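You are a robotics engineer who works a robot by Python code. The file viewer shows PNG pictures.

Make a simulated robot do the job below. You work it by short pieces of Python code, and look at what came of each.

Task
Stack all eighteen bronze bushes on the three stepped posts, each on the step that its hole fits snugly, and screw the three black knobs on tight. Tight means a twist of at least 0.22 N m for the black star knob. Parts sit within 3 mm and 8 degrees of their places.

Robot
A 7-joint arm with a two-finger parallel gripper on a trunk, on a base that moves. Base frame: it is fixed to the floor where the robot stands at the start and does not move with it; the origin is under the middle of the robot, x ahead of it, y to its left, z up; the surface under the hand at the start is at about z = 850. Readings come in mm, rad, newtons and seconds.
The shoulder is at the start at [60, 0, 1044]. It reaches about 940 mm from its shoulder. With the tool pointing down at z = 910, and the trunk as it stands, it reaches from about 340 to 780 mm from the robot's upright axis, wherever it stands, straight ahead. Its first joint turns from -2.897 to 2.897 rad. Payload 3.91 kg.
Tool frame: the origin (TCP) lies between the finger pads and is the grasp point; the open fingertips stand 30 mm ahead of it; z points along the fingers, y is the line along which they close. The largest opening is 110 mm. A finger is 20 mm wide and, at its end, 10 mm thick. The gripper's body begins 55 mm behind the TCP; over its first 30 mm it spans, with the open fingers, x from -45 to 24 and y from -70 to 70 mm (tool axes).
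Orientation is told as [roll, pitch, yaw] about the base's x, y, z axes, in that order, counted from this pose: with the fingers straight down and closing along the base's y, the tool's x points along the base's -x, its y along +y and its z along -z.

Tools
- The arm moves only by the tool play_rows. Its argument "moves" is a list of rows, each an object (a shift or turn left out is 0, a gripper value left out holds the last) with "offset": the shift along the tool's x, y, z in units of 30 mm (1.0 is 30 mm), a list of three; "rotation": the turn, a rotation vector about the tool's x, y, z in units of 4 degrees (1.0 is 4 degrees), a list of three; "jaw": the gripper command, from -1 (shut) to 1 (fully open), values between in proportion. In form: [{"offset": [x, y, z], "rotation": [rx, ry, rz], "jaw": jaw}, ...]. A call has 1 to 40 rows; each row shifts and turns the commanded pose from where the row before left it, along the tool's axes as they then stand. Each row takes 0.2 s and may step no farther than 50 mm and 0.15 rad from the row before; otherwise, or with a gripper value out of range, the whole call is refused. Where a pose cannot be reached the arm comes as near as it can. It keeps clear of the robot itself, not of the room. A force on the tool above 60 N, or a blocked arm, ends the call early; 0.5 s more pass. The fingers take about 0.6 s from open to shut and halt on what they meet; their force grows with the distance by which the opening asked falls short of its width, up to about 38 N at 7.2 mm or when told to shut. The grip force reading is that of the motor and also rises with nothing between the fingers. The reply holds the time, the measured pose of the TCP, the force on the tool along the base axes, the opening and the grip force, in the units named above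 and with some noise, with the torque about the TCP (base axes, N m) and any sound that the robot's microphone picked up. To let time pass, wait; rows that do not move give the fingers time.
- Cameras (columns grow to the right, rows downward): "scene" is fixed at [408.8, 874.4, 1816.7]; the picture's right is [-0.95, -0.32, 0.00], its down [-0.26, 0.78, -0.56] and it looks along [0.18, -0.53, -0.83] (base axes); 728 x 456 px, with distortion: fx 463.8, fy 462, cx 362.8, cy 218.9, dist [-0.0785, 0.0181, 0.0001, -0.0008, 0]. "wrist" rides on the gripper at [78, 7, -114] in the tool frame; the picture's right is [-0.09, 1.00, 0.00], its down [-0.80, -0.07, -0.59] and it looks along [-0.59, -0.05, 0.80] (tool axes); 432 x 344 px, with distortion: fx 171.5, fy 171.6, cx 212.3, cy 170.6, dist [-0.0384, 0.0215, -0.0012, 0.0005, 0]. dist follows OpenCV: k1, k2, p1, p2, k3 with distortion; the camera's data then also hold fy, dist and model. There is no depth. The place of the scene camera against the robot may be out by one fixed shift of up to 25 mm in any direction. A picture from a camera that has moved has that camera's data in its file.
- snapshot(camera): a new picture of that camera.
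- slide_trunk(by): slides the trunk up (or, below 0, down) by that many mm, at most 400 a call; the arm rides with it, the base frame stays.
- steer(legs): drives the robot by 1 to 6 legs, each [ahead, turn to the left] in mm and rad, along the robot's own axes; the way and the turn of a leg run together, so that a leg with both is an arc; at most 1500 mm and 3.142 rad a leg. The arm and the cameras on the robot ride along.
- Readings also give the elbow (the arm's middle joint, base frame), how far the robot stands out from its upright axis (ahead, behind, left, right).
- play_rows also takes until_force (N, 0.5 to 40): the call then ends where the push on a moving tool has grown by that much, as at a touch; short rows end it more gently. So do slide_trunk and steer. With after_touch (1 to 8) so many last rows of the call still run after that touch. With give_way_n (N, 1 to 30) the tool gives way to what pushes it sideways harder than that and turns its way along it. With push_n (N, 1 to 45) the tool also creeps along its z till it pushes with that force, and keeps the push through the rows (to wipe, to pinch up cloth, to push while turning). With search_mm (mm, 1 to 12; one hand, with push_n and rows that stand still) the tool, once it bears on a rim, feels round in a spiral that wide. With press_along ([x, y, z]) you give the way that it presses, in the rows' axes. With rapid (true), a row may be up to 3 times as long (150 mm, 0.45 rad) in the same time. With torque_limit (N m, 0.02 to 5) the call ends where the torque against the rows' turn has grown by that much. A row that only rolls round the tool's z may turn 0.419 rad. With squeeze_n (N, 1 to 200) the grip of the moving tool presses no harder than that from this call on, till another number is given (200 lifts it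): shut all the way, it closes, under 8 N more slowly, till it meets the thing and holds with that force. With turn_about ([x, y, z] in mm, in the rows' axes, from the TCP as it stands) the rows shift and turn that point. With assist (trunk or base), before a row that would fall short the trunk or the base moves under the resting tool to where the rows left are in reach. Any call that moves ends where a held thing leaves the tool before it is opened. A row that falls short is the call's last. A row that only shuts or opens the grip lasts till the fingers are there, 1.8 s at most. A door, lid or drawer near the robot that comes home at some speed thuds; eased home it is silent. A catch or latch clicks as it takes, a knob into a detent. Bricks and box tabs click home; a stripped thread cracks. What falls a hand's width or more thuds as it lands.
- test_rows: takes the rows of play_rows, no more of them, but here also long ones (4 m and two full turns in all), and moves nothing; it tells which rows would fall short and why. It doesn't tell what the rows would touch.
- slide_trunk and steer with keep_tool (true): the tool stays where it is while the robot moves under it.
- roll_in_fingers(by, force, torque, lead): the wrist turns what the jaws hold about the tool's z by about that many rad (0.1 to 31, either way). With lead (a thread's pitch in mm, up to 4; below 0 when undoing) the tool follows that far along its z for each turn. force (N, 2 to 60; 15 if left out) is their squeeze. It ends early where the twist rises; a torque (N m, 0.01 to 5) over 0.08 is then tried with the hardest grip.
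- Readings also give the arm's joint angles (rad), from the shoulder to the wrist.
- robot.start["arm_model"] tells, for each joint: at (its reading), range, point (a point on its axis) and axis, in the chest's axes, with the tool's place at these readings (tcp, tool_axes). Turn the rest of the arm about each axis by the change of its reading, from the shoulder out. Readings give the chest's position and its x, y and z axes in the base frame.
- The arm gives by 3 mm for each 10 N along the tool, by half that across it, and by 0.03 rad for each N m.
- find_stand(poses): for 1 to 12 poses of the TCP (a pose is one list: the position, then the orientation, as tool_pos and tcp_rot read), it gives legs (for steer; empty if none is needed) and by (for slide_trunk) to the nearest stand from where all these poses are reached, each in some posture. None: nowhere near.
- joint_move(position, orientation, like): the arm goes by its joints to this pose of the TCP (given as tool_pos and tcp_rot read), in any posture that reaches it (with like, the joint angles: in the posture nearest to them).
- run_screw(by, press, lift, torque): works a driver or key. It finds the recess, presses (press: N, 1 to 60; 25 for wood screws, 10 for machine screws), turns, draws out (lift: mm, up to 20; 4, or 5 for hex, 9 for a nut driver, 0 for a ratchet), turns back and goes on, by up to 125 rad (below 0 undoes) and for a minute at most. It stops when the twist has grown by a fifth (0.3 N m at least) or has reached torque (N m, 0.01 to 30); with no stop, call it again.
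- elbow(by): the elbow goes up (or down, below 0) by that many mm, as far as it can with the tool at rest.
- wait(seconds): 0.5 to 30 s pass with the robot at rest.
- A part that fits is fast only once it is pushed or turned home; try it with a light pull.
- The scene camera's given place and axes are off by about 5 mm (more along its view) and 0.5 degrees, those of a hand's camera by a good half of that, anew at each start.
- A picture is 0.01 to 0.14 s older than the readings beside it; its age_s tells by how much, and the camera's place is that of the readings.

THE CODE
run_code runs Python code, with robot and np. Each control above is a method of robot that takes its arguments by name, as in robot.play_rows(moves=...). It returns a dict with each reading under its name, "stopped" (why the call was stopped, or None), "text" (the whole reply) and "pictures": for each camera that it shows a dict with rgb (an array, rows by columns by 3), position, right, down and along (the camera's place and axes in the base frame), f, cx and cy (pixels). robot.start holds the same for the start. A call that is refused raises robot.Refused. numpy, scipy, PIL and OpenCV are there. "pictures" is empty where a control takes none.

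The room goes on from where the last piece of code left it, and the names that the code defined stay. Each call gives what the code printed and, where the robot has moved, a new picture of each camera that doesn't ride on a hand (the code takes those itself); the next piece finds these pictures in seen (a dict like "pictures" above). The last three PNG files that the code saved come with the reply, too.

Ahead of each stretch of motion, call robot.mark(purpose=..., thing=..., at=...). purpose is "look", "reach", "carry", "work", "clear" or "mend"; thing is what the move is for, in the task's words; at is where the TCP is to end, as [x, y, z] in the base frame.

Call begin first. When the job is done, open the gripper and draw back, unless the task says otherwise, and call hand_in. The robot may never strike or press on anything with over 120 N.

Request:
begin()

```text
The code runs in /workdir/runs/start0.
time: 0.0
tool_pos: [465.1, -114.1, 1223.4]
tcp_rot: [-0.001, 0.001, 0.001]
contact_force: [0.3, 0.8, 0.5]
ft_torque: [0.02, -0.01, 0.02]
opening: 110.0
gripper_force: 0.0
joint angles: [0.225, 0.082, -0.054, 1.571, 0.003, 1.487, -0.278]
elbow: [127.2, -19.1, 1418.9]
trunk travel left (down, up): [-489.0, 121.0]
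robot x, y, heading: [2.5, -0.3, 0.002]
stands out: [513.0, 250.0, 258.0, 258.0]
chest position: [-0.5, 0.5, 1044.2]
chest axes: [[1.0, 0.0, 0.0], [0.0, 1.0, 0.0], [0.0, 0.0, 1.0]]
at 0 s; pictures: scene
```

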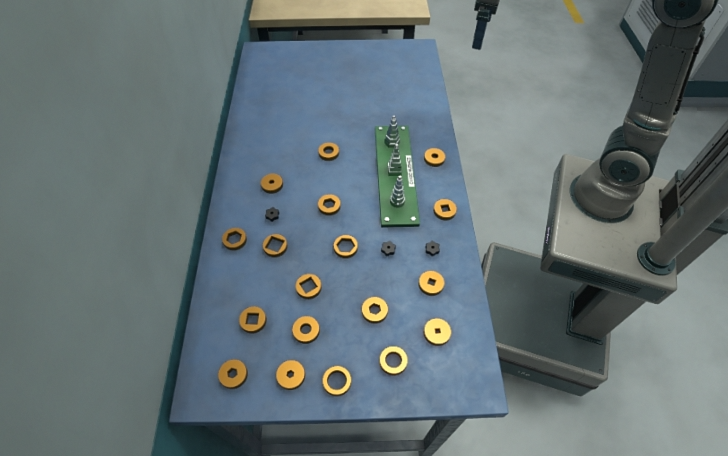

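```python
import cv2, json
from PIL import Image
print(robot.start.keys())
print(robot.start['text'])
print(robot.start['arm_model'])
s=robot.start['pictures']['scene']
print({k:v for k,v in s.items() if k!='rgb'})
w=robot.snapshot(camera='wrist')
print(w.keys()); print(w['text'])
w=w['pictures']['wrist']
print({k:v for k,v in w.items() if k!='rgb'})
Image.fromarray(s['rgb'][100:420,190:490]).resize((1200,1280),Image.LANCZOS).save('a.png')
Image.fromarray(w['rgb']).resize((1296,1032),Image.LANCZOS).save('b.png')
```

```text
dict_keys(['stopped', 'text', 'time', 'tool_pos', 'tcp_rot', 'contact_force', 'ft_torque', 'opening', 'gripper_force', 'joint angles', 'elbow', 'trunk travel left (down, up)', 'robot x, y, heading', 'stands out', 'chest position', 'chest axes', 'pictures', 'arm_model'])
time: 0.0
tool_pos: [465.1, -114.1, 1223.4]
tcp_rot: [-0.001, 0.001, 0.001]
contact_force: [0.3, 0.8, 0.5]
ft_torque: [0.02, -0.01, 0.02]
opening: 110.0
gripper_force: 0.0
joint angles: [0.225, 0.082, -0.054, 1.571, 0.003, 1.487, -0.278]
elbow: [127.2, -19.1, 1418.9]
trunk travel left (down, up): [-489.0, 121.0]
robot x, y, heading: [2.5, -0.3, 0.002]
stands out: [513.0, 250.0, 258.0, 258.0]
chest position: [-0.5, 0.5, 1044.2]
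chest axes: [[1.0, 0.0, 0.0], [0.0, 1.0, 0.0], [0.0, 0.0, 1.0]]
{'at': [0.22445, 0.08273, -0.05341, 1.57132, 0.00436, 1.48772, -0.27803], 'range': [[-2.86234, 2.86234], [-1.46608, 2.05949], [-2.56563, 2.56563], [0.03491, 2.56563], [-2.86234, 2.86234], [-2.00713, 2.00713], [-3.00197, 3.00197]], 'point': [[60.0, 0.0, -159.9], [60.0, 0.0, 0.1], [69.2, -2.1, 113.7], [126.8, -17.4, 375.6], [237.2, -48.7, 404.0], [465.3, -113.9, 384.2], [465.3, -113.9, 314.2]], 'axis': [[0.0, 0.0, -1.0], [0.2226, 0.9749, 0.0001], [0.0806, -0.0184, 0.9966], [0.2742, 0.9617, -0.0044], [0.9583, -0.2736, -0.083], [0.2745, 0.9616, 0.0], [0.0, 0.0, -1.0]], 'slides': [False, False, False, False, False, False, False], 'tcp': [465.3, -113.9, 179.2], 'tool_axes': [[-1.0, 0.0001, 0.0], [0.0001, 1.0, 0.0], [0.0, 0.0, -1.0]]}
{'position': array([ 408.8,  874.4, 1816.7]), 'right': array([-0.9473, -0.3202,  0.    ]), 'down': array([-0.2649,  0.7836, -0.562 ]), 'along': array([ 0.1799, -0.5324, -0.8272]), 'f': 463.8, 'cx': 362.8, 'cy': 218.9, 'fy': 462.0, 'dist': array([-0.0785,  0.0181,  0.0001, -0.0008,  0.    ]), 'model': 'radial', 'age_s': 0.107}
dict_keys(['stopped', 'text', 'taken', 'pictures'])
taken
{'position': array([ 387.3, -106.8, 1336.6]), 'right': array([8.90e-02, 9.96e-01, 1.00e-04]), 'down': array([ 0.8014, -0.0717,  0.5937]), 'along': array([ 0.5914, -0.0528, -0.8046]), 'f': 171.5, 'cx': 212.3, 'cy': 170.6, 'fy': 171.6, 'dist': array([-0.0384,  0.0215, -0.0012,  0.0005,  0.    ]), 'model': 'radial', 'age_s': 0.087}
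at 0 s; pictures: a.png, b.png
```

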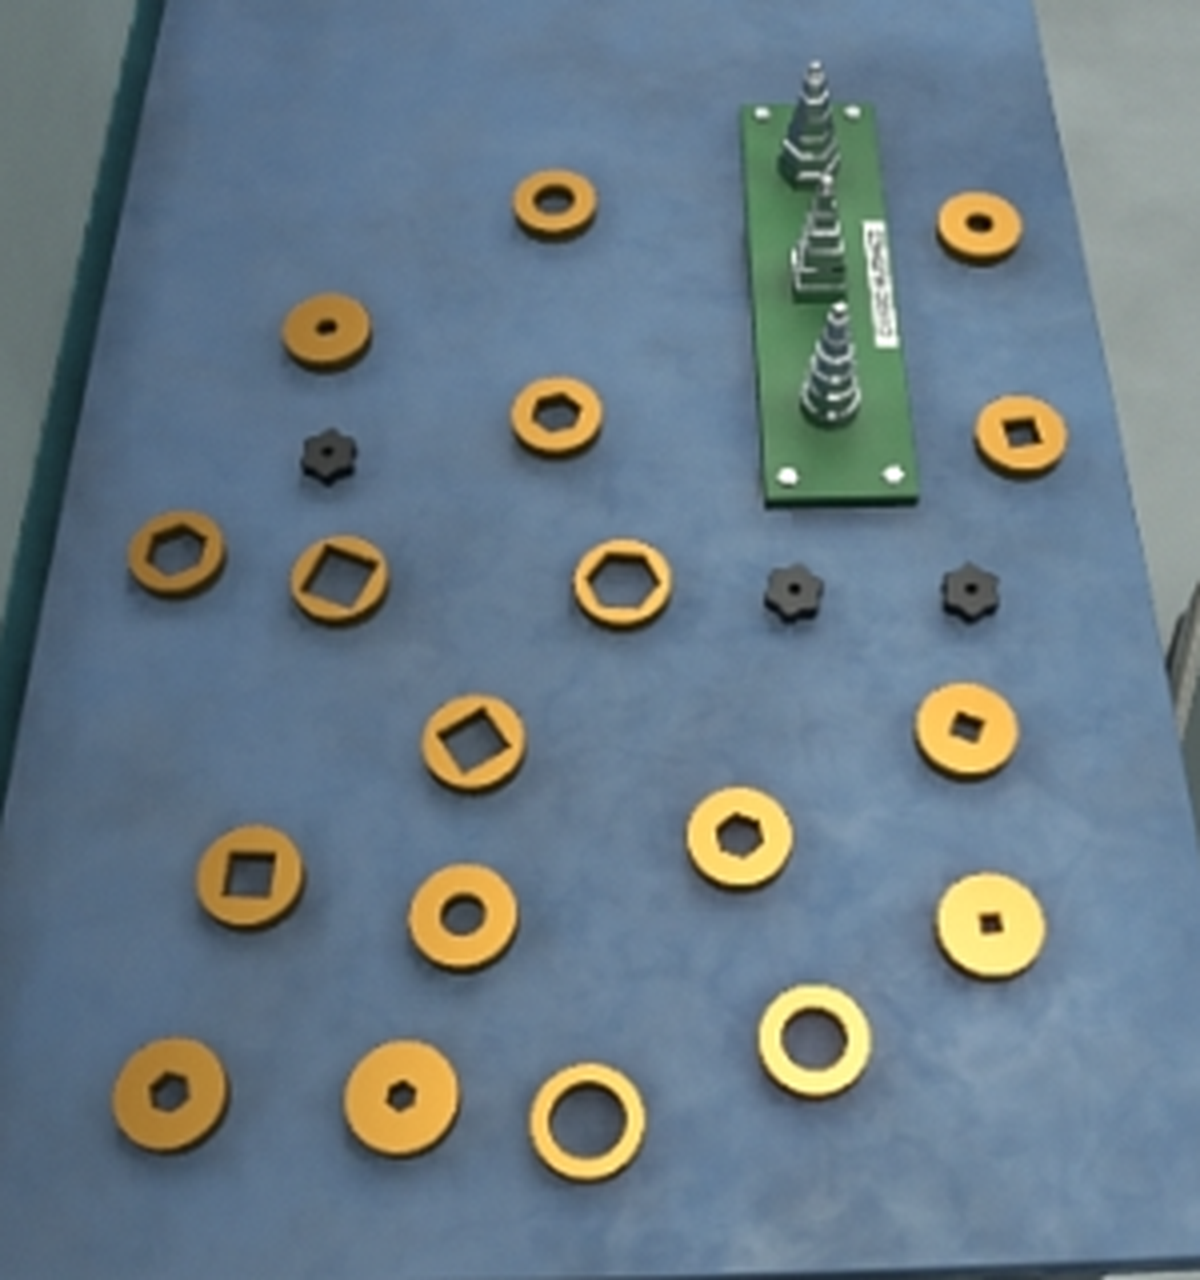

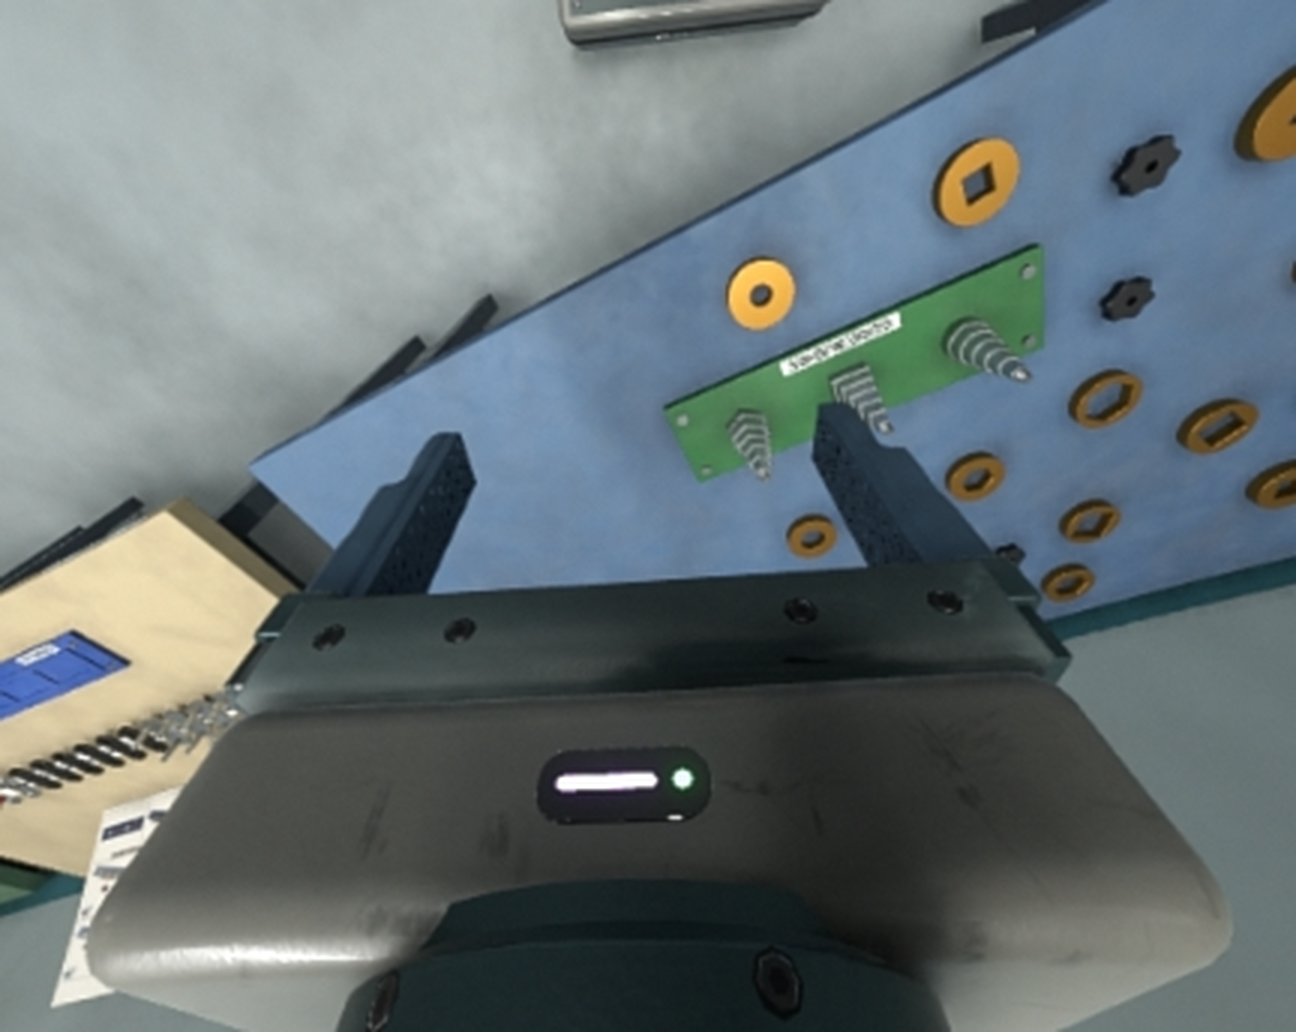

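```python
from scipy.spatial.transform import Rotation as Rot
from scipy import ndimage as ndi, optimize as opt
def snap(cam,n=1):
    ims=[];ps=[]
    for i in range(n):
        p=robot.snapshot(camera=cam)['pictures'][cam]; ims.append(p['rgb'].astype(np.float32)); ps.append(p)
    p=dict(ps[0]); p['rgb']=np.mean(ims,0)
    for k in ['position','right','down','along']:
        p[k]=np.mean([q[k] for q in ps],0)
    return p
def KD(p):
    return np.array([[p['f'],0,p['cx']],[0,p['fy'],p['cy']],[0,0,1.]]),np.array(p['dist'],float)
def Rcam(p):
    R=np.array([p['right'],p['down'],p['along']]).T
    u,_,vt=np.linalg.svd(R); return u@vt
def proj(p,X):
    X=np.asarray(X,float); sh=X.shape[:-1]
    c=(X.reshape(-1,3)-p['position'])@Rcam(p)
    x=c[:,0]/c[:,2]; y=c[:,1]/c[:,2]; k1,k2,p1,p2,k3=p['dist']
    r2=x*x+y*y; f=1+k1*r2+k2*r2*r2+k3*r2**3
    xd=x*f+2*p1*x*y+p2*(r2+2*x*x); yd=y*f+p1*(r2+2*y*y)+2*p2*x*y
    return np.stack([xd*p['f']+p['cx'],yd*p['fy']+p['cy']],-1).reshape(sh+(2,))
def rays(p,uv):
    K,D=KD(p); uv=np.asarray(uv,float).reshape(-1,1,2)
    n=cv2.undistortPointsIter(uv,K,D,None,None,(cv2.TERM_CRITERIA_COUNT|cv2.TERM_CRITERIA_EPS,50,1e-9)).reshape(-1,2)
    return np.c_[n,np.ones(len(n))]@Rcam(p).T
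def back(p,uv,z):
    d=rays(p,uv); t=(z-p['position'][2])/d[:,2]
    return p['position']+d*t[:,None]
def ortho(p,x0,x1,y0,y1,z,res):
    # picture: right = +x , up = +y
    xs=np.arange(x0,x1,res); ys=np.arange(y1,y0,-res)
    X,Y=np.meshgrid(xs,ys); uv=proj(p,np.stack([X,Y,np.full_like(X,z)],-1)).astype(np.float32)
    return cv2.remap(p['rgb'].astype(np.float32),uv[...,0],uv[...,1],cv2.INTER_CUBIC)
def save(a,name,scale=1):
    im=Image.fromarray(np.clip(a,0,255).astype(np.uint8))
    if scale!=1: im=im.resize((int(im.width*scale),int(im.height*scale)),Image.BICUBIC)
    im.save(name)
S0=snap('scene',12); W0=snap('wrist',12)
print(W0['position'])
save(ortho(S0,300,1050,-200,650,860,0.7),'a.png')
save(ortho(W0,300,1050,-200,650,860,0.7),'b.png')
save(S0['rgb'][105:235,360:430],'c.png',9)
```

```text
[ 387.3 -106.8 1336.6]
at 0 s; pictures: a.png, b.png, c.png
```

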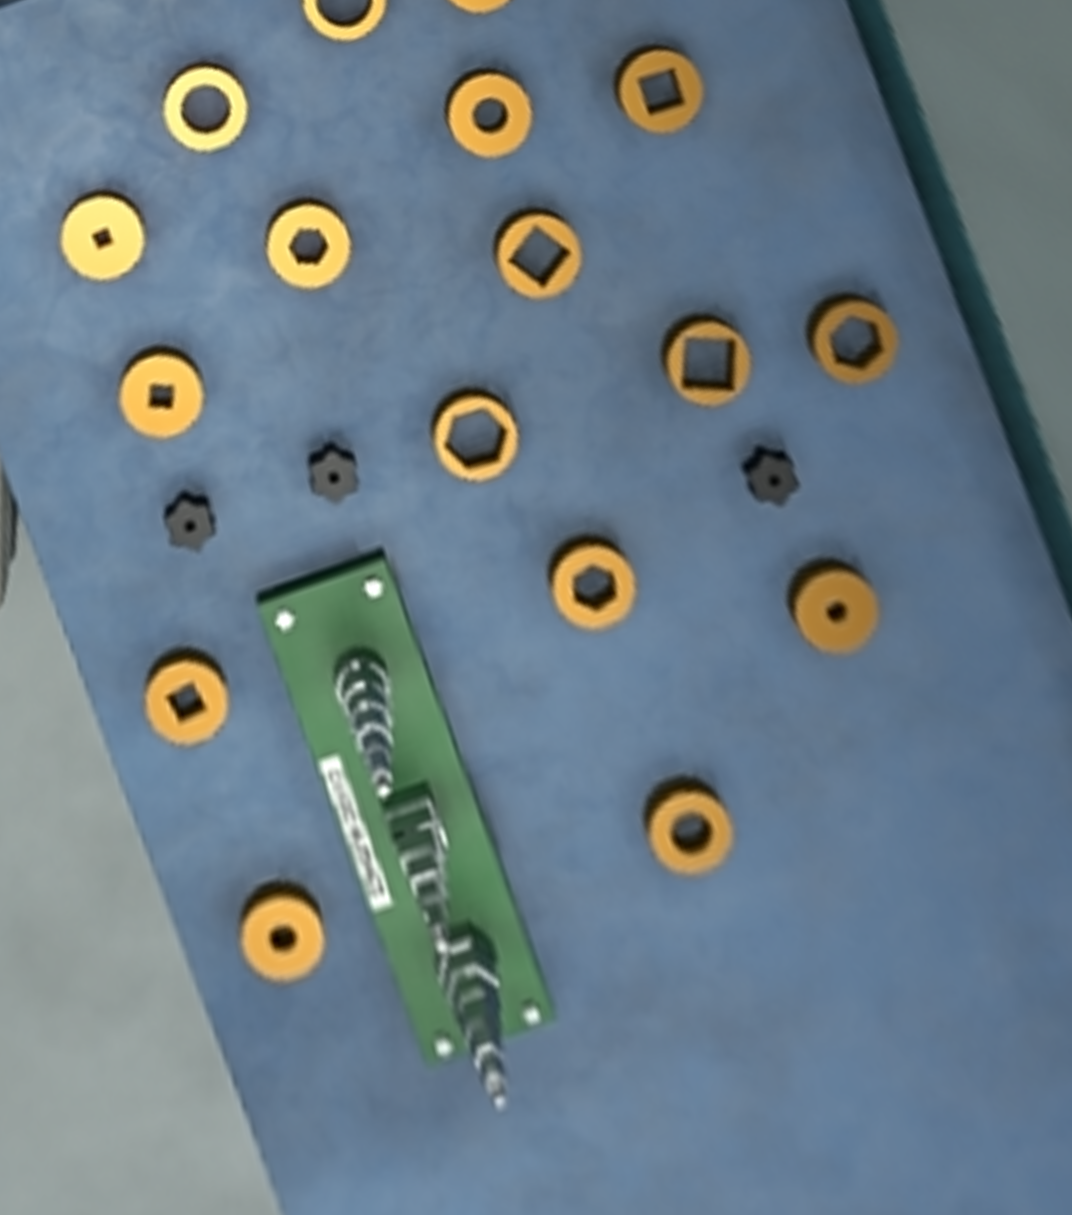

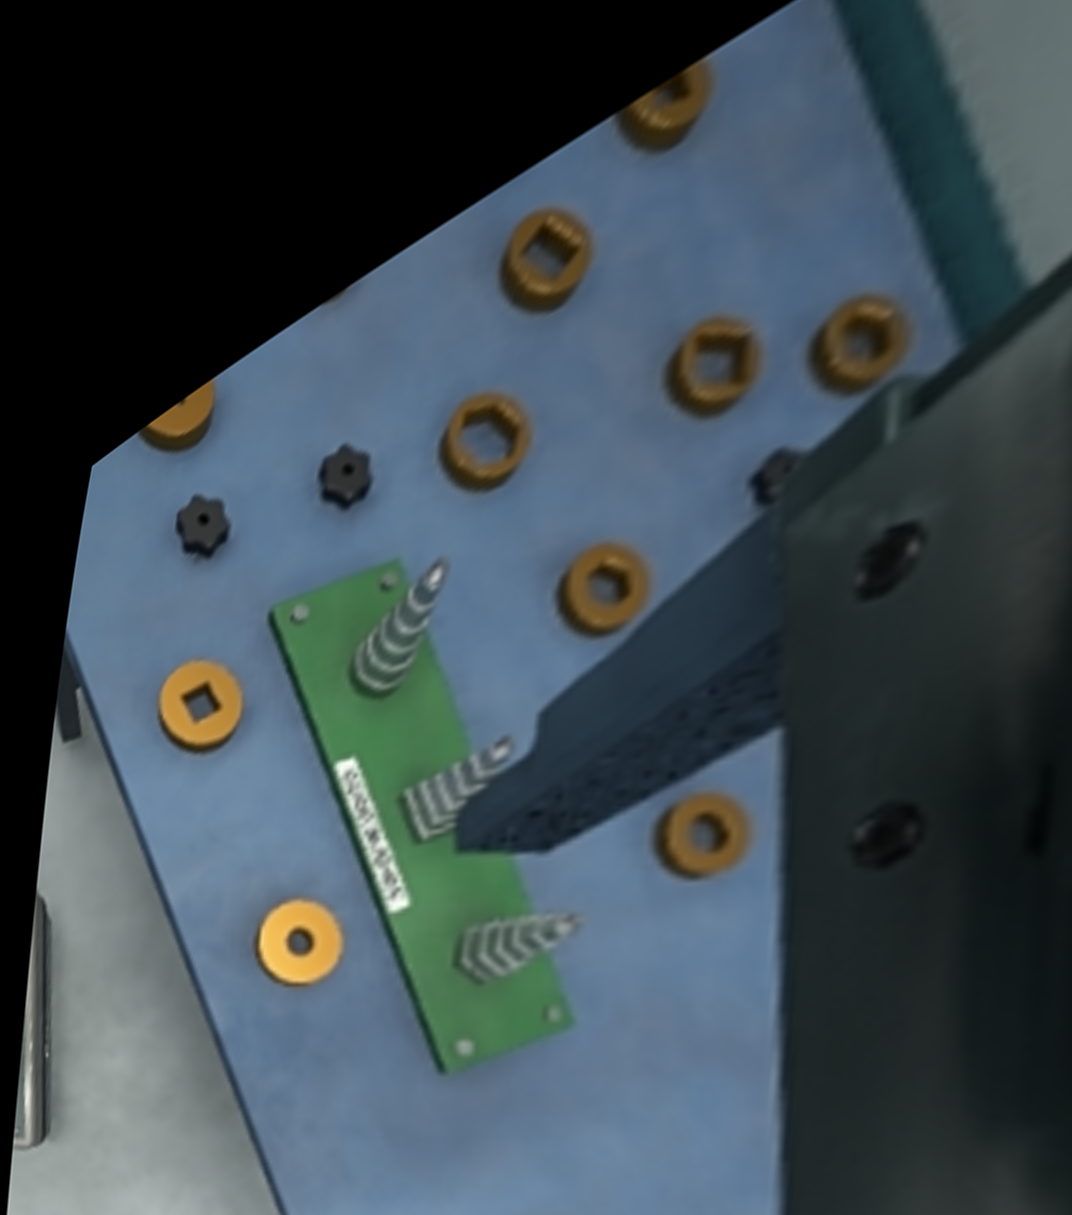

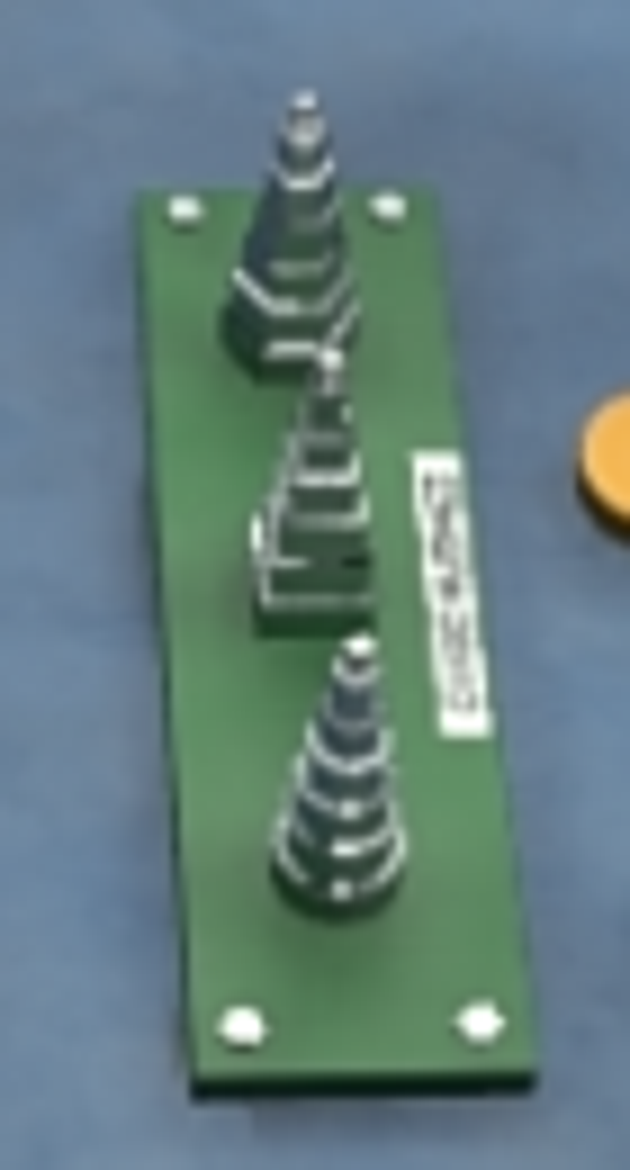

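```python
save(S0['rgb'][100:456,400:728],'a.png',3.5)
for z in [884,850,820]:
    print(z,back(S0,[(563,155),(546,254),(675,290)],z).round(0).tolist())
for z in [200,250,300]:
    print(z,back(S0,[(491,243),(606,376),(497,343)],z).round(0).tolist())
print('table',back(S0,[(435,40),(507,413),(170,421),(244,42)],850).round(0))
print('table w',back(W0,np.array([(250,464),(1100,3)])/3,850).round(0))
for z in [150,200,250,300]: print('base w',z,back(W0,np.array([(570,35),(820,5)])/3,z).round(0).tolist())
```

```text
884 [[161.0, -102.0, 884.0], [173.0, 231.0, 884.0], [-125.0, 232.0, 884.0]]
850 [[152.0, -138.0, 850.0], [165.0, 208.0, 850.0], [-144.0, 209.0, 850.0]]
820 [[144.0, -169.0, 820.0], [157.0, 187.0, 820.0], [-162.0, 188.0, 820.0]]
200 [[225.0, -221.0, 200.0], [-263.0, 194.0, 200.0], [129.0, 193.0, 200.0]]
250 [[230.0, -187.0, 250.0], [-242.0, 215.0, 250.0], [137.0, 214.0, 250.0]]
300 [[236.0, -153.0, 300.0], [-221.0, 236.0, 300.0], [146.0, 235.0, 300.0]]
table [[ 623. -545.  850.]
 [ 196.  605.  850.]
 [ 825.  835.  850.]
 [1250. -324.  850.]]
table w [[ 641. -563.  850.]
 [ 346.  212.  850.]]
base w 150 [[237.0, -209.0, 150.0], [239.0, 214.0, 150.0]]
base w 200 [[243.0, -205.0, 200.0], [245.0, 200.0, 200.0]]
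base w 250 [[249.0, -200.0, 250.0], [251.0, 187.0, 250.0]]
base w 300 [[256.0, -196.0, 300.0], [257.0, 173.0, 300.0]]
at 0 s; pictures: a.png
```

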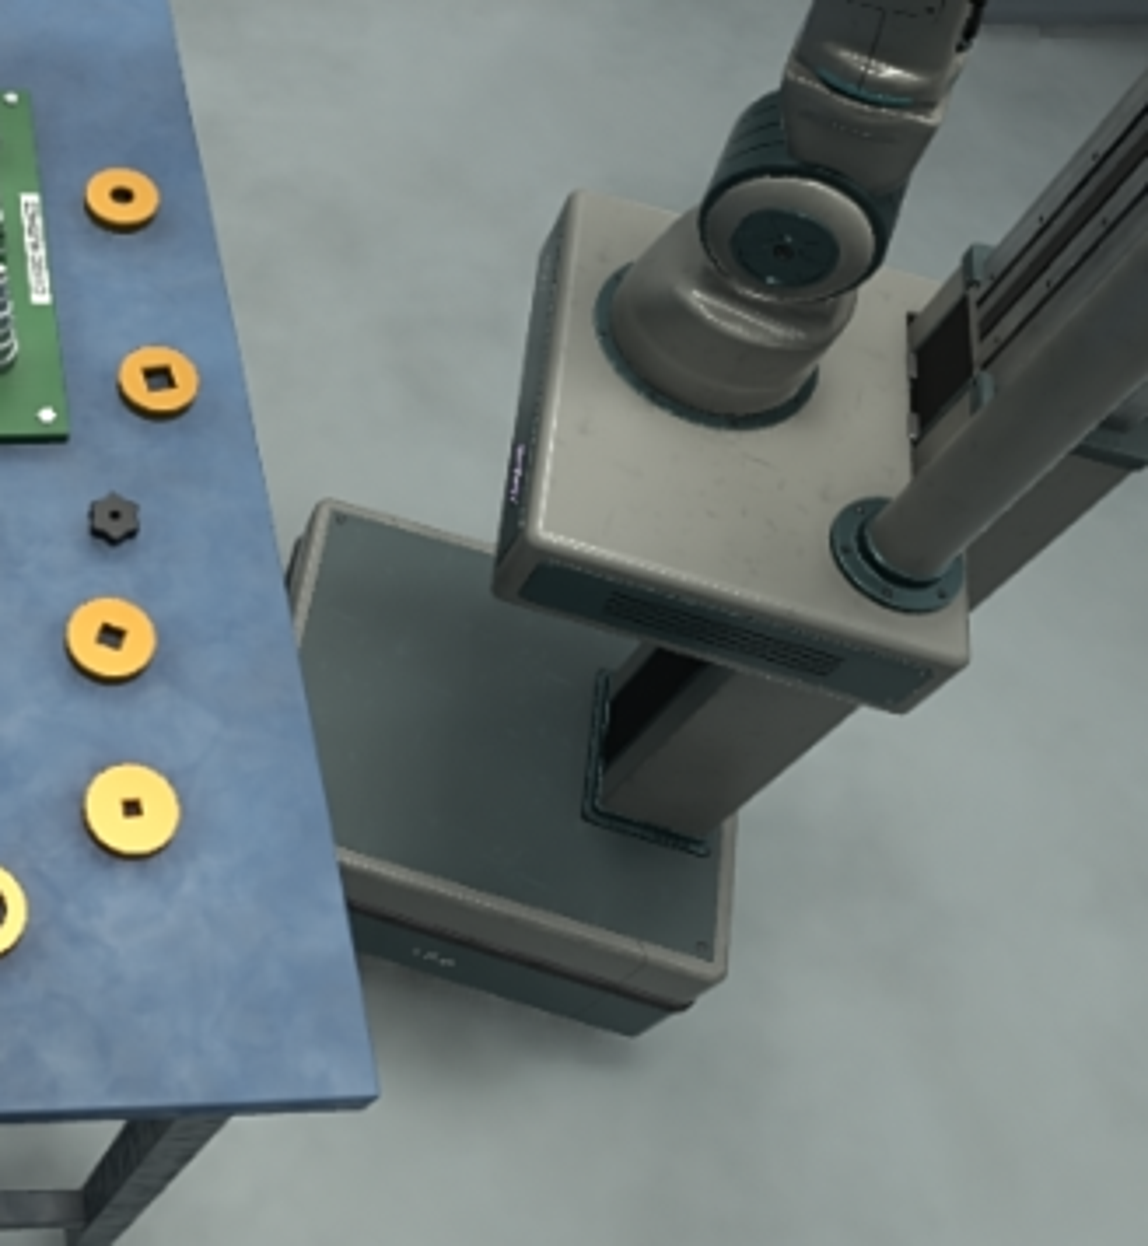

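```python
print('arm base',[ (z,back(S0,[(602,197)],z).round(0).tolist()) for z in (810,830,850)])
print('leg foot',back(W0,np.array([(985,18),(983,42),(490,295),(497,310)])/3,0).round(0))
def sdf_hole(P,n,a,th):
    # a = half size across flats; th = direction of a flat's normal
    if n==0: return np.hypot(P[...,0],P[...,1])-a
    return np.max([P[...,0]*np.cos(th+2*np.pi*k/n)+P[...,1]*np.sin(th+2*np.pi*k/n) for k in range(n)],0)-a
def fit_bush(p,c,ztop,n,a,th,R=29.,H=12.,free=('x','y','a','th','R'),maskf=None,ss=3,sig=0.7,show=None,marg=5):
    c=np.array(c[:2],float); t=np.linspace(0,2*np.pi,40)
    ring=np.concatenate([np.c_[c[0]+(R+marg)*np.cos(t),c[1]+(R+marg)*np.sin(t),np.full(40,z)] for z in (ztop,ztop-H)])
    uv=proj(p,ring); hh,ww=p['rgb'].shape[:2]
    u0,v0=np.maximum(np.floor(uv.min(0)).astype(int)-1,0); u1,v1=np.minimum(np.ceil(uv.max(0)).astype(int)+2,[ww,hh])
    img=p['rgb'][v0:v1,u0:u1].astype(float); h,w=img.shape[:2]
    m=np.zeros((h,w),np.uint8); cv2.fillConvexPoly(m,cv2.convexHull(np.round(uv-[u0,v0]).astype(np.int32)),1); m=m>0
    if maskf is not None: m&=maskf[v0:v1,u0:u1]
    U,V=np.meshgrid(u0+(np.arange(w*ss)+.5)/ss-.5,v0+(np.arange(h*ss)+.5)/ss-.5)
    d=rays(p,np.stack([U,V],-1)).reshape(h*ss,w*ss,3); d=(d[...,:2]/d[...,2:]); C=p['position']
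    e=np.linalg.norm(np.r_[c,ztop]-C)/p['f']/ss*1.2
    gx,gy=np.meshgrid(np.linspace(-1,1,w),np.linspace(-1,1,h))
    par=dict(x=c[0],y=c[1],z=ztop,a=a,th=th,R=R,H=H,sig=sig)
    free=[f for f in free if not(f=='th' and n==0)]
    st=lambda s:np.clip(.5-s/(2*e),0,1)
    def model(q):
        cc=np.array([q['x'],q['y']])
        Pt=C[:2]-cc+d*(q['z']-C[2]); Pb=Pt-d*q['H']
        o=st(np.hypot(Pt[...,0],Pt[...,1])-q['R']); ht=st(sdf_hole(Pt,n,q['a'],q['th'])); hb=st(sdf_hole(Pb,n,q['a'],q['th']))
        D=Pb-Pt; tt=np.clip(-(Pt*D).sum(-1)/((D*D).sum(-1)+1e-9),0,1); Q=Pt+D*tt[...,None]
        ds=np.hypot(Q[...,0],Q[...,1])-q['R']; s=st(ds); fl=np.minimum(ht,hb)
        regs=[o*(1-ht),ht-fl,fl,s-o,1-s,(1-s)*np.exp(-np.maximum(np.hypot(Pb[...,0],Pb[...,1])-q['R'],0)/6)]
        B=[]
        for r in regs:
            r=cv2.resize(cv2.GaussianBlur(r,(6*ss+1,6*ss+1),abs(q['sig'])*ss+1e-3),(w,h),interpolation=cv2.INTER_AREA)
            B+=[r,r*gx,r*gy]
        B=np.stack(B,-1); A=B[m]; co=np.linalg.solve(A.T@A+1e-3*np.eye(A.shape[1]),A.T@img[m])
        return B@co
    sc=np.array([0.03 if f=='th' else (0.2 if f=='sig' else 1.) for f in free]); x0=np.array([par[f] for f in free])
    def res(x):
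        q=dict(par); q.update(zip(free,x0+(x-1)*sc)); return (model(q)-img)[m].ravel()
    r=opt.least_squares(res,np.ones(len(free)),diff_step=None,jac=lambda x:np.stack([(res(x+0.05*k)-res(x-0.05*k))/0.1 for k in np.eye(len(x))],1),loss='soft_l1',f_scale=10,max_nfev=25,xtol=1e-3,ftol=1e-5)
    par.update(zip(free,x0+(r.x-1)*sc)); par['rms']=float(np.sqrt(np.mean(r.fun**2))); par['n']=n
    if n: par['th']=par['th']%(2*np.pi/n)
    if show is not None:
        mo=model(par); show.append(np.concatenate([img,mo*m[...,None],(128+2*(mo-img))*m[...,None]],1))
    return {k:round(float(v),3) for k,v in par.items()}
init=dict(R1=(588,1120),R2=(815,1040),R3=(555,202),R4=(463,915),R5=(980,225),R6=(327,328),
 S1=(340,578),S2=(473,741),S3=(250,875),S4=(1021,433),S5=(966,728),S6=(990,924),
 H1=(622,581),H2=(176,551),H3=(556,414),H4=(739,835),H5=(170,1092),H6=(402,1096))
B={}
for k,uv in init.items():
    uv=(np.array(uv)+.5)/4-.5+[190,100]; c=back(S0,[uv],862)[0]
    n={'R':0,'S':4,'H':6}[k[0]]; a=21-2.6*int(k[1])
    best=None
    for th in ([0] if n==0 else np.arange(3)/3*2*np.pi/n):
        f=fit_bush(S0,c,862,n,a,th,free=('x','y','a','th','R','H','sig'),ss=4,marg=8)
        if best is None or f['rms']<best['rms']: best=f
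    B[k]=best; print(k,best,round(np.degrees(best['th']),1))
```

```text
arm base [(810, [[23.0, -56.0, 810.0]]), (830, [[30.0, -37.0, 830.0]]), (850, [[38.0, -19.0, 850.0]])]
leg foot [[ 269.  568.    0.]
 [ 302.  575.    0.]
 [ 673. -498.    0.]
 [ 710. -489.    0.]]
R1 {'x': 540.432, 'y': 651.825, 'z': 862.0, 'a': 19.777, 'th': 0.0, 'R': 28.767, 'H': 16.206, 'sig': 0.375, 'rms': 7.022, 'n': 0.0} 0.0
R2 {'x': 443.506, 'y': 574.66, 'z': 862.0, 'a': 17.157, 'th': 0.0, 'R': 28.773, 'H': 15.172, 'sig': 0.327, 'rms': 7.105, 'n': 0.0} 0.0
R3 {'x': 782.677, 'y': 69.042, 'z': 862.0, 'a': 14.301, 'th': 0.0, 'R': 28.518, 'H': 12.996, 'sig': 0.531, 'rms': 5.422, 'n': 0.0} 0.0
R4 {'x': 642.359, 'y': 570.189, 'z': 862.0, 'a': 12.18, 'th': 0.0, 'R': 28.8, 'H': 14.084, 'sig': 0.403, 'rms': 6.736, 'n': 0.0} 0.0
R5 {'x': 497.508, 'y': -4.67, 'z': 862.0, 'a': 9.174, 'th': 0.0, 'R': 28.778, 'H': 12.578, 'sig': 0.483, 'rms': 6.494, 'n': 0.0} 0.0
R6 {'x': 884.279, 'y': 223.736, 'z': 862.0, 'a': 6.773, 'th': 0.0, 'R': 28.615, 'H': 12.88, 'sig': 0.564, 'rms': 4.762, 'n': 0.0} 0.0
S1 {'x': 795.085, 'y': 396.789, 'z': 862.0, 'a': 17.961, 'th': 1.522, 'R': 28.787, 'H': 12.664, 'sig': 0.525, 'rms': 5.127, 'n': 4.0} 87.2
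S2 {'x': 676.693, 'y': 472.019, 'z': 862.0, 'a': 15.591, 'th': 0.916, 'R': 28.733, 'H': 12.975, 'sig': 0.469, 'rms': 6.489, 'n': 4.0} 52.5
S3 {'x': 761.688, 'y': 587.091, 'z': 862.0, 'a': 13.095, 'th': 0.301, 'R': 28.721, 'H': 12.608, 'sig': 0.504, 'rms': 5.331, 'n': 4.0} 17.2
S4 {'x': 430.228, 'y': 160.169, 'z': 862.0, 'a': 10.376, 'th': 0.494, 'R': 28.578, 'H': 13.232, 'sig': 0.453, 'rms': 6.949, 'n': 4.0} 28.3
S5 {'x': 412.667, 'y': 374.035, 'z': 862.0, 'a': 8.07, 'th': 1.502, 'R': 28.721, 'H': 12.975, 'sig': 0.445, 'rms': 6.77, 'n': 4.0} 86.1
S6 {'x': 371.571, 'y': 484.422, 'z': 862.0, 'a': 5.537, 'th': 0.402, 'R': 28.818, 'H': 12.73, 'sig': 0.388, 'rms': 6.438, 'n': 4.0} 23.0
H1 {'x': 632.434, 'y': 344.597, 'z': 862.0, 'a': 19.561, 'th': 0.775, 'R': 28.753, 'H': 12.834, 'sig': 0.472, 'rms': 6.877, 'n': 6.0} 44.4
H2 {'x': 897.706, 'y': 411.634, 'z': 862.0, 'a': 16.979, 'th': 0.247, 'R': 28.653, 'H': 12.515, 'sig': 0.591, 'rms': 4.458, 'n': 6.0} 14.2
H3 {'x': 714.91, 'y': 240.687, 'z': 862.0, 'a': 14.452, 'th': 0.112, 'R': 28.675, 'H': 12.81, 'sig': 0.481, 'rms': 6.125, 'n': 6.0} 6.4
H4 {'x': 515.529, 'y': 478.716, 'z': 862.0, 'a': 12.1, 'th': 0.5, 'R': 28.711, 'H': 13.505, 'sig': 0.281, 'rms': 7.247, 'n': 6.0} 28.6
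H5 {'x': 748.31, 'y': 708.953, 'z': 862.0, 'a': 9.671, 'th': 0.602, 'R': 28.719, 'H': 13.513, 'sig': 0.473, 'rms': 4.531, 'n': 6.0} 34.5
H6 {'x': 634.719, 'y': 671.211, 'z': 862.0, 'a': 7.105, 'th': 0.253, 'R': 28.775, 'H': 14.314, 'sig': 0.392, 'rms': 5.947, 'n': 6.0} 14.5
at 0 s; pictures: none, as the robot has not moved
```

```python
sh=[];Wf={}
for k in ['R5','S4','H1','H3','R3','S2','S1']:
    b=B[k]; f=fit_bush(W0,(b['x']+10,b['y']-2),862,int(b['n']),b['a'],b['th'],free=('x','y','a','th','R','H','sig'),ss=4,show=sh,marg=7)
    Wf[k]=f; print(k,f,round(f['x']-b['x'],1),round(f['y']-b['y'],1))
def moved(p,x):
    q=dict(p); R=Rot.from_rotvec(x[3:6]).as_matrix()@Rcam(p); q['position']=p['position']+x[:3]
    q['right'],q['down'],q['along']=R.T; return q
uvS={k:proj(S0,[b['x'],b['y'],862]) for k,b in B.items()}
def res(x):
    q=moved(S0,x)
    return np.r_[np.concatenate([back(q,[uvS[k]],862)[0,:2]-[f['x'],f['y']] for k,f in Wf.items()]),x[:3]/15,x[3:]/0.009]
r=opt.least_squares(res,np.zeros(6),x_scale=[10]*3+[.01]*3); print(r.x,r.fun.round(1)); S1=moved(S0,r.x)
def tri(ps,uvs):
    A=np.zeros((3,3));b=np.zeros(3)
    for p,uv in zip(ps,uvs):
        d=rays(p,[uv])[0]; d/=np.linalg.norm(d); M=np.eye(3)-np.outer(d,d); A+=M; b+=M@p['position']
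    X=np.linalg.solve(A,b); return X,[ (proj(p,X)-uv).round(2) for p,uv in zip(ps,uvs)]
cs=lambda uv:(np.array(uv)+.5)/9-.5+[360,105]
cw=lambda uv:(np.array(uv)+.5)/3-.5
print('round tip',tri([S1,W0],[cs((358,645)),cw((1024,376))]))
print('hex tip',tri([S1,W0],[cs((304,100)),cw((765,474))]))
print('plate corner',tri([S1,W0],[cs((537,1072)),cw((1043,248))]))
cc=lambda uv:(np.array(uv)+.5)/3.5-.5+[400,100]
for z in (860,875,890): print(z,'flange',back(S1,[cc((707,340))],z).round(0),'corners',back(S1,cc([(575,192),(528,540),(968,665)]),z).round(0).tolist())
for z in (760,780,800): print(z,back(S1,cc([(495,595),(903,712),(540,255)]),z).round(0).tolist())
T=back(S1,[(435,40),(507,413)],850); print(T); e=T[1]-T[0]; print(np.arctan2(-e[0],e[1]))
```

```text
R5 {'x': 509.268, 'y': -9.543, 'z': 862.0, 'a': 9.641, 'th': 0.0, 'R': 28.774, 'H': 15.289, 'sig': 0.415, 'rms': 6.096, 'n': 0.0} 11.8 -4.9
S4 {'x': 440.22, 'y': 157.309, 'z': 862.0, 'a': 10.623, 'th': 0.49, 'R': 28.804, 'H': 13.353, 'sig': 0.552, 'rms': 4.821, 'n': 4.0} 10.0 -2.9
H1 {'x': 640.618, 'y': 343.59, 'z': 862.0, 'a': 19.263, 'th': 0.791, 'R': 29.045, 'H': 11.88, 'sig': 0.612, 'rms': 4.458, 'n': 6.0} 8.2 -1.0
H3 {'x': 723.897, 'y': 238.726, 'z': 862.0, 'a': 14.156, 'th': 0.169, 'R': 28.693, 'H': 11.944, 'sig': 0.646, 'rms': 6.072, 'n': 6.0} 9.0 -2.0
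R3 {'x': 793.607, 'y': 66.137, 'z': 862.0, 'a': 13.954, 'th': 0.0, 'R': 28.707, 'H': 11.251, 'sig': 0.617, 'rms': 3.708, 'n': 0.0} 10.9 -2.9
S2 {'x': 683.48, 'y': 471.69, 'z': 862.0, 'a': 15.453, 'th': 0.991, 'R': 29.102, 'H': 12.009, 'sig': 0.622, 'rms': 6.188, 'n': 4.0} 6.8 -0.3
S1 {'x': 802.081, 'y': 395.875, 'z': 862.0, 'a': 17.514, 'th': 1.53, 'R': 28.693, 'H': 11.665, 'sig': 0.653, 'rms': 4.737, 'n': 4.0} 7.0 -0.9
[ 1.55762620e+00  5.68702501e+00 -8.33919525e+00 -1.03085307e-02
 -3.61133196e-03  6.81770146e-03] [-0.6  0.4 -0.1 -0.4 -0.  -0.4  0.1  0.4  0.1  0.2  0.1 -0.6  0.5  0.5
  0.1  0.4 -0.6 -1.1 -0.4  0.8]
round tip (array([561.10059944, 176.38698209, 959.80695516]), [array([0.13, 0.09]), array([-0.05,  0.17])])
hex tip (array([634.2095056 , -18.80089451, 960.30419011]), [array([0.45, 0.45]), array([-0.13,  0.64])])
plate corner (array([490.27325573, 225.74235887, 861.87286802]), [array([-0.5 , -0.23]), array([ 0.21, -0.61])])
860 flange [[ 54. -16. 860.]] corners [[164.0, -137.0, 860.0], [167.0, 207.0, 860.0], [-130.0, 209.0, 860.0]]
875 flange [[ 60.  -2. 875.]] corners [[168.0, -121.0, 875.0], [171.0, 217.0, 875.0], [-122.0, 219.0, 875.0]]
890 flange [[ 65.  12. 890.]] corners [[172.0, -105.0, 890.0], [175.0, 228.0, 890.0], [-113.0, 230.0, 890.0]]
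760 [[160.0, 192.0, 760.0], [-139.0, 193.0, 760.0], [161.0, -158.0, 760.0]]
780 [[164.0, 205.0, 780.0], [-128.0, 206.0, 780.0], [166.0, -138.0, 780.0]]
800 [[169.0, 218.0, 800.0], [-118.0, 219.0, 800.0], [170.0, -119.0, 800.0]]
[[ 639.23564444 -558.69778402  850.        ]
 [ 204.46323459  601.04874188  850.        ]]
0.35867047466881335
at 0 s; pictures: none, as the robot has not moved
```

```python
R0=np.diag([-1.,1,-1])
def Rof(rpy): return Rot.from_euler('xyz',rpy).as_matrix()@R0
def rpy_of(R): return Rot.from_matrix(R@R0).as_euler('xyz')
def RY(yaw,tilt=0.): return Rof([0,tilt,yaw])
last=robot.start
def cur(): return np.array(last['tool_pos'],float),Rof(last['tcp_rot'])
def rows_from(poses,p0,Rs,jaws=None):
    rows=[]
    for i,(p,R) in enumerate(poses):
        r=dict(offset=(Rs.T@(p-p0)/30).tolist(),rotation=(Rot.from_matrix(Rs.T@R).as_rotvec()/np.radians(4)).tolist())
        if jaws is not None and jaws[i] is not None: r['jaw']=float(jaws[i])
        rows.append(r); p0,Rs=p,R
    return rows
p0,Rs=cur()
for d,yaw,tilt in [(275,0,0),(290,0,0),(715,0,0),(730,0,0),(785,-2.6,.436),(800,-2.6,.436),(280,0,.436)]:
    ps=[(np.array([520,0,1100.]),RY(yaw/2,tilt/2)),(np.array([520,0,1000.]),RY(yaw,tilt)),(np.array([60+d,0,950.]),RY(yaw,tilt)),(np.array([60+d,0,882.]),RY(yaw,tilt))]
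    t=robot.test_rows(moves=rows_from(ps,p0,Rs)); print(d,yaw,tilt,t['text'])
print(t.keys())
AL=0.36; Ut=np.array([np.cos(AL),np.sin(AL)]); Vt=np.array([-np.sin(AL),np.cos(AL)])
P={k:back(S1,[uvS[k]],862)[0,:2] for k in B}
for k,uv in dict(K1=(970,589),K2=(795,589),K3=(327,451)).items():
    uvS[k]=(np.array(uv)+.5)/4-.5+[190,100]; P[k]=back(S1,[uvS[k]],864)[0,:2]
shd=220*Ut+140*Vt
for k,p in P.items(): print(k,p.round(0),'dist',np.linalg.norm(p-shd).round(0),'az',np.arctan2(*(p-shd)[::-1]).round(2))
```

```text
275 0 0 would fall short: row 4 (row 4: joint 4 at its end (1 is at the shoulder); short by 12.0 mm and 0.0 rad; the last pose is in reach with the trunk moved by -50.0 mm; with assist the robot looks for a place from which the rows are in reach)
290 0 0 every row is in reach
715 0 0 every row is in reach
730 0 0 would fall short: row 3 (row 3: the arm is stretched; short by 5.0 mm and 0.0 rad; another posture of the arm reaches the last pose; with assist the robot looks for a place from which the rows are in reach)
785 -2.6 0.436 every row is in reach
800 -2.6 0.436 every row is in reach
280 0 0.436 every row is in reach
dict_keys(['stopped', 'text', 'every row is in reach', 'pictures'])
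R1 [546. 650.] dist 589.0 az 0.85
R2 [450. 572.] dist 468.0 az 0.89
R3 [794.  66.] dist 653.0 az -0.22
R4 [648. 569.] dist 610.0 az 0.63
R5 [509.  -9.] dist 414.0 az -0.55
R6 [894. 223.] dist 737.0 az 0.02
S1 [803. 396.] dist 673.0 az 0.28
S2 [684. 471.] dist 589.0 az 0.46
S3 [767. 587.] dist 718.0 az 0.55
S4 [440. 157.] dist 288.0 az -0.18
S5 [421. 372.] dist 311.0 az 0.55
S6 [379. 482.] dist 353.0 az 0.89
H1 [641. 343.] dist 502.0 az 0.27
H2 [905. 412.] dist 775.0 az 0.27
H3 [724. 239.] dist 568.0 az 0.05
H4 [523. 477.] dist 454.0 az 0.63
H5 [753. 708.] dist 778.0 az 0.7
H6 [640. 670.] dist 668.0 az 0.76
K1 [442. 282.] dist 295.0 az 0.25
K2 [541. 316.] dist 399.0 az 0.27
K3 [849. 315.] dist 700.0 az 0.15
at 0 s; pictures: scene
```

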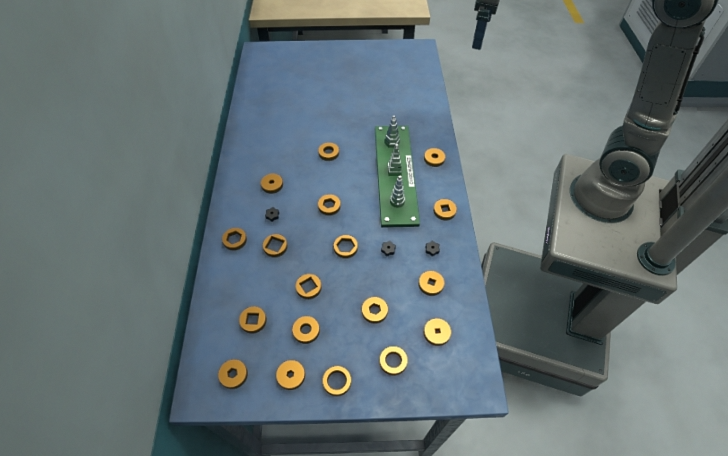

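```python
robot.mark(purpose='reach',thing='bronze bushes',at=[542,365,1223])
last=robot.steer(legs=[[0,1.378],[204,-0.718]])
print(last['text'])
W1=snap('wrist',8); save(W1['rgb'],'a.png',3); print(W1['position'])
```

```text
time: 5.9
tool_pos: [551.5, 348.6, 1223.4]
tcp_rot: [0.001, -0.001, 0.628]
contact_force: [-0.7, 0.4, -0.4]
ft_torque: [0.03, 0.01, 0.01]
opening: 110.0
gripper_force: 0.1
joint angles: [0.223, 0.084, -0.054, 1.569, 0.005, 1.489, -0.278]
elbow: [222.6, 229.2, 1420.1]
trunk travel left (down, up): [-489.0, 121.0]
robot x, y, heading: [106.2, 165.9, 0.629]
stands out: [514.0, 259.0, 258.0, 258.0]
chest position: [107.3, 166.7, 1043.7]
chest axes: [[0.8085, 0.5885, -0.0003], [-0.5885, 0.8085, 0.0], [0.0003, 0.0002, 1.0]]
[ 484.3  308.8 1336.2]
at 6 s; pictures: scene, a.png
```

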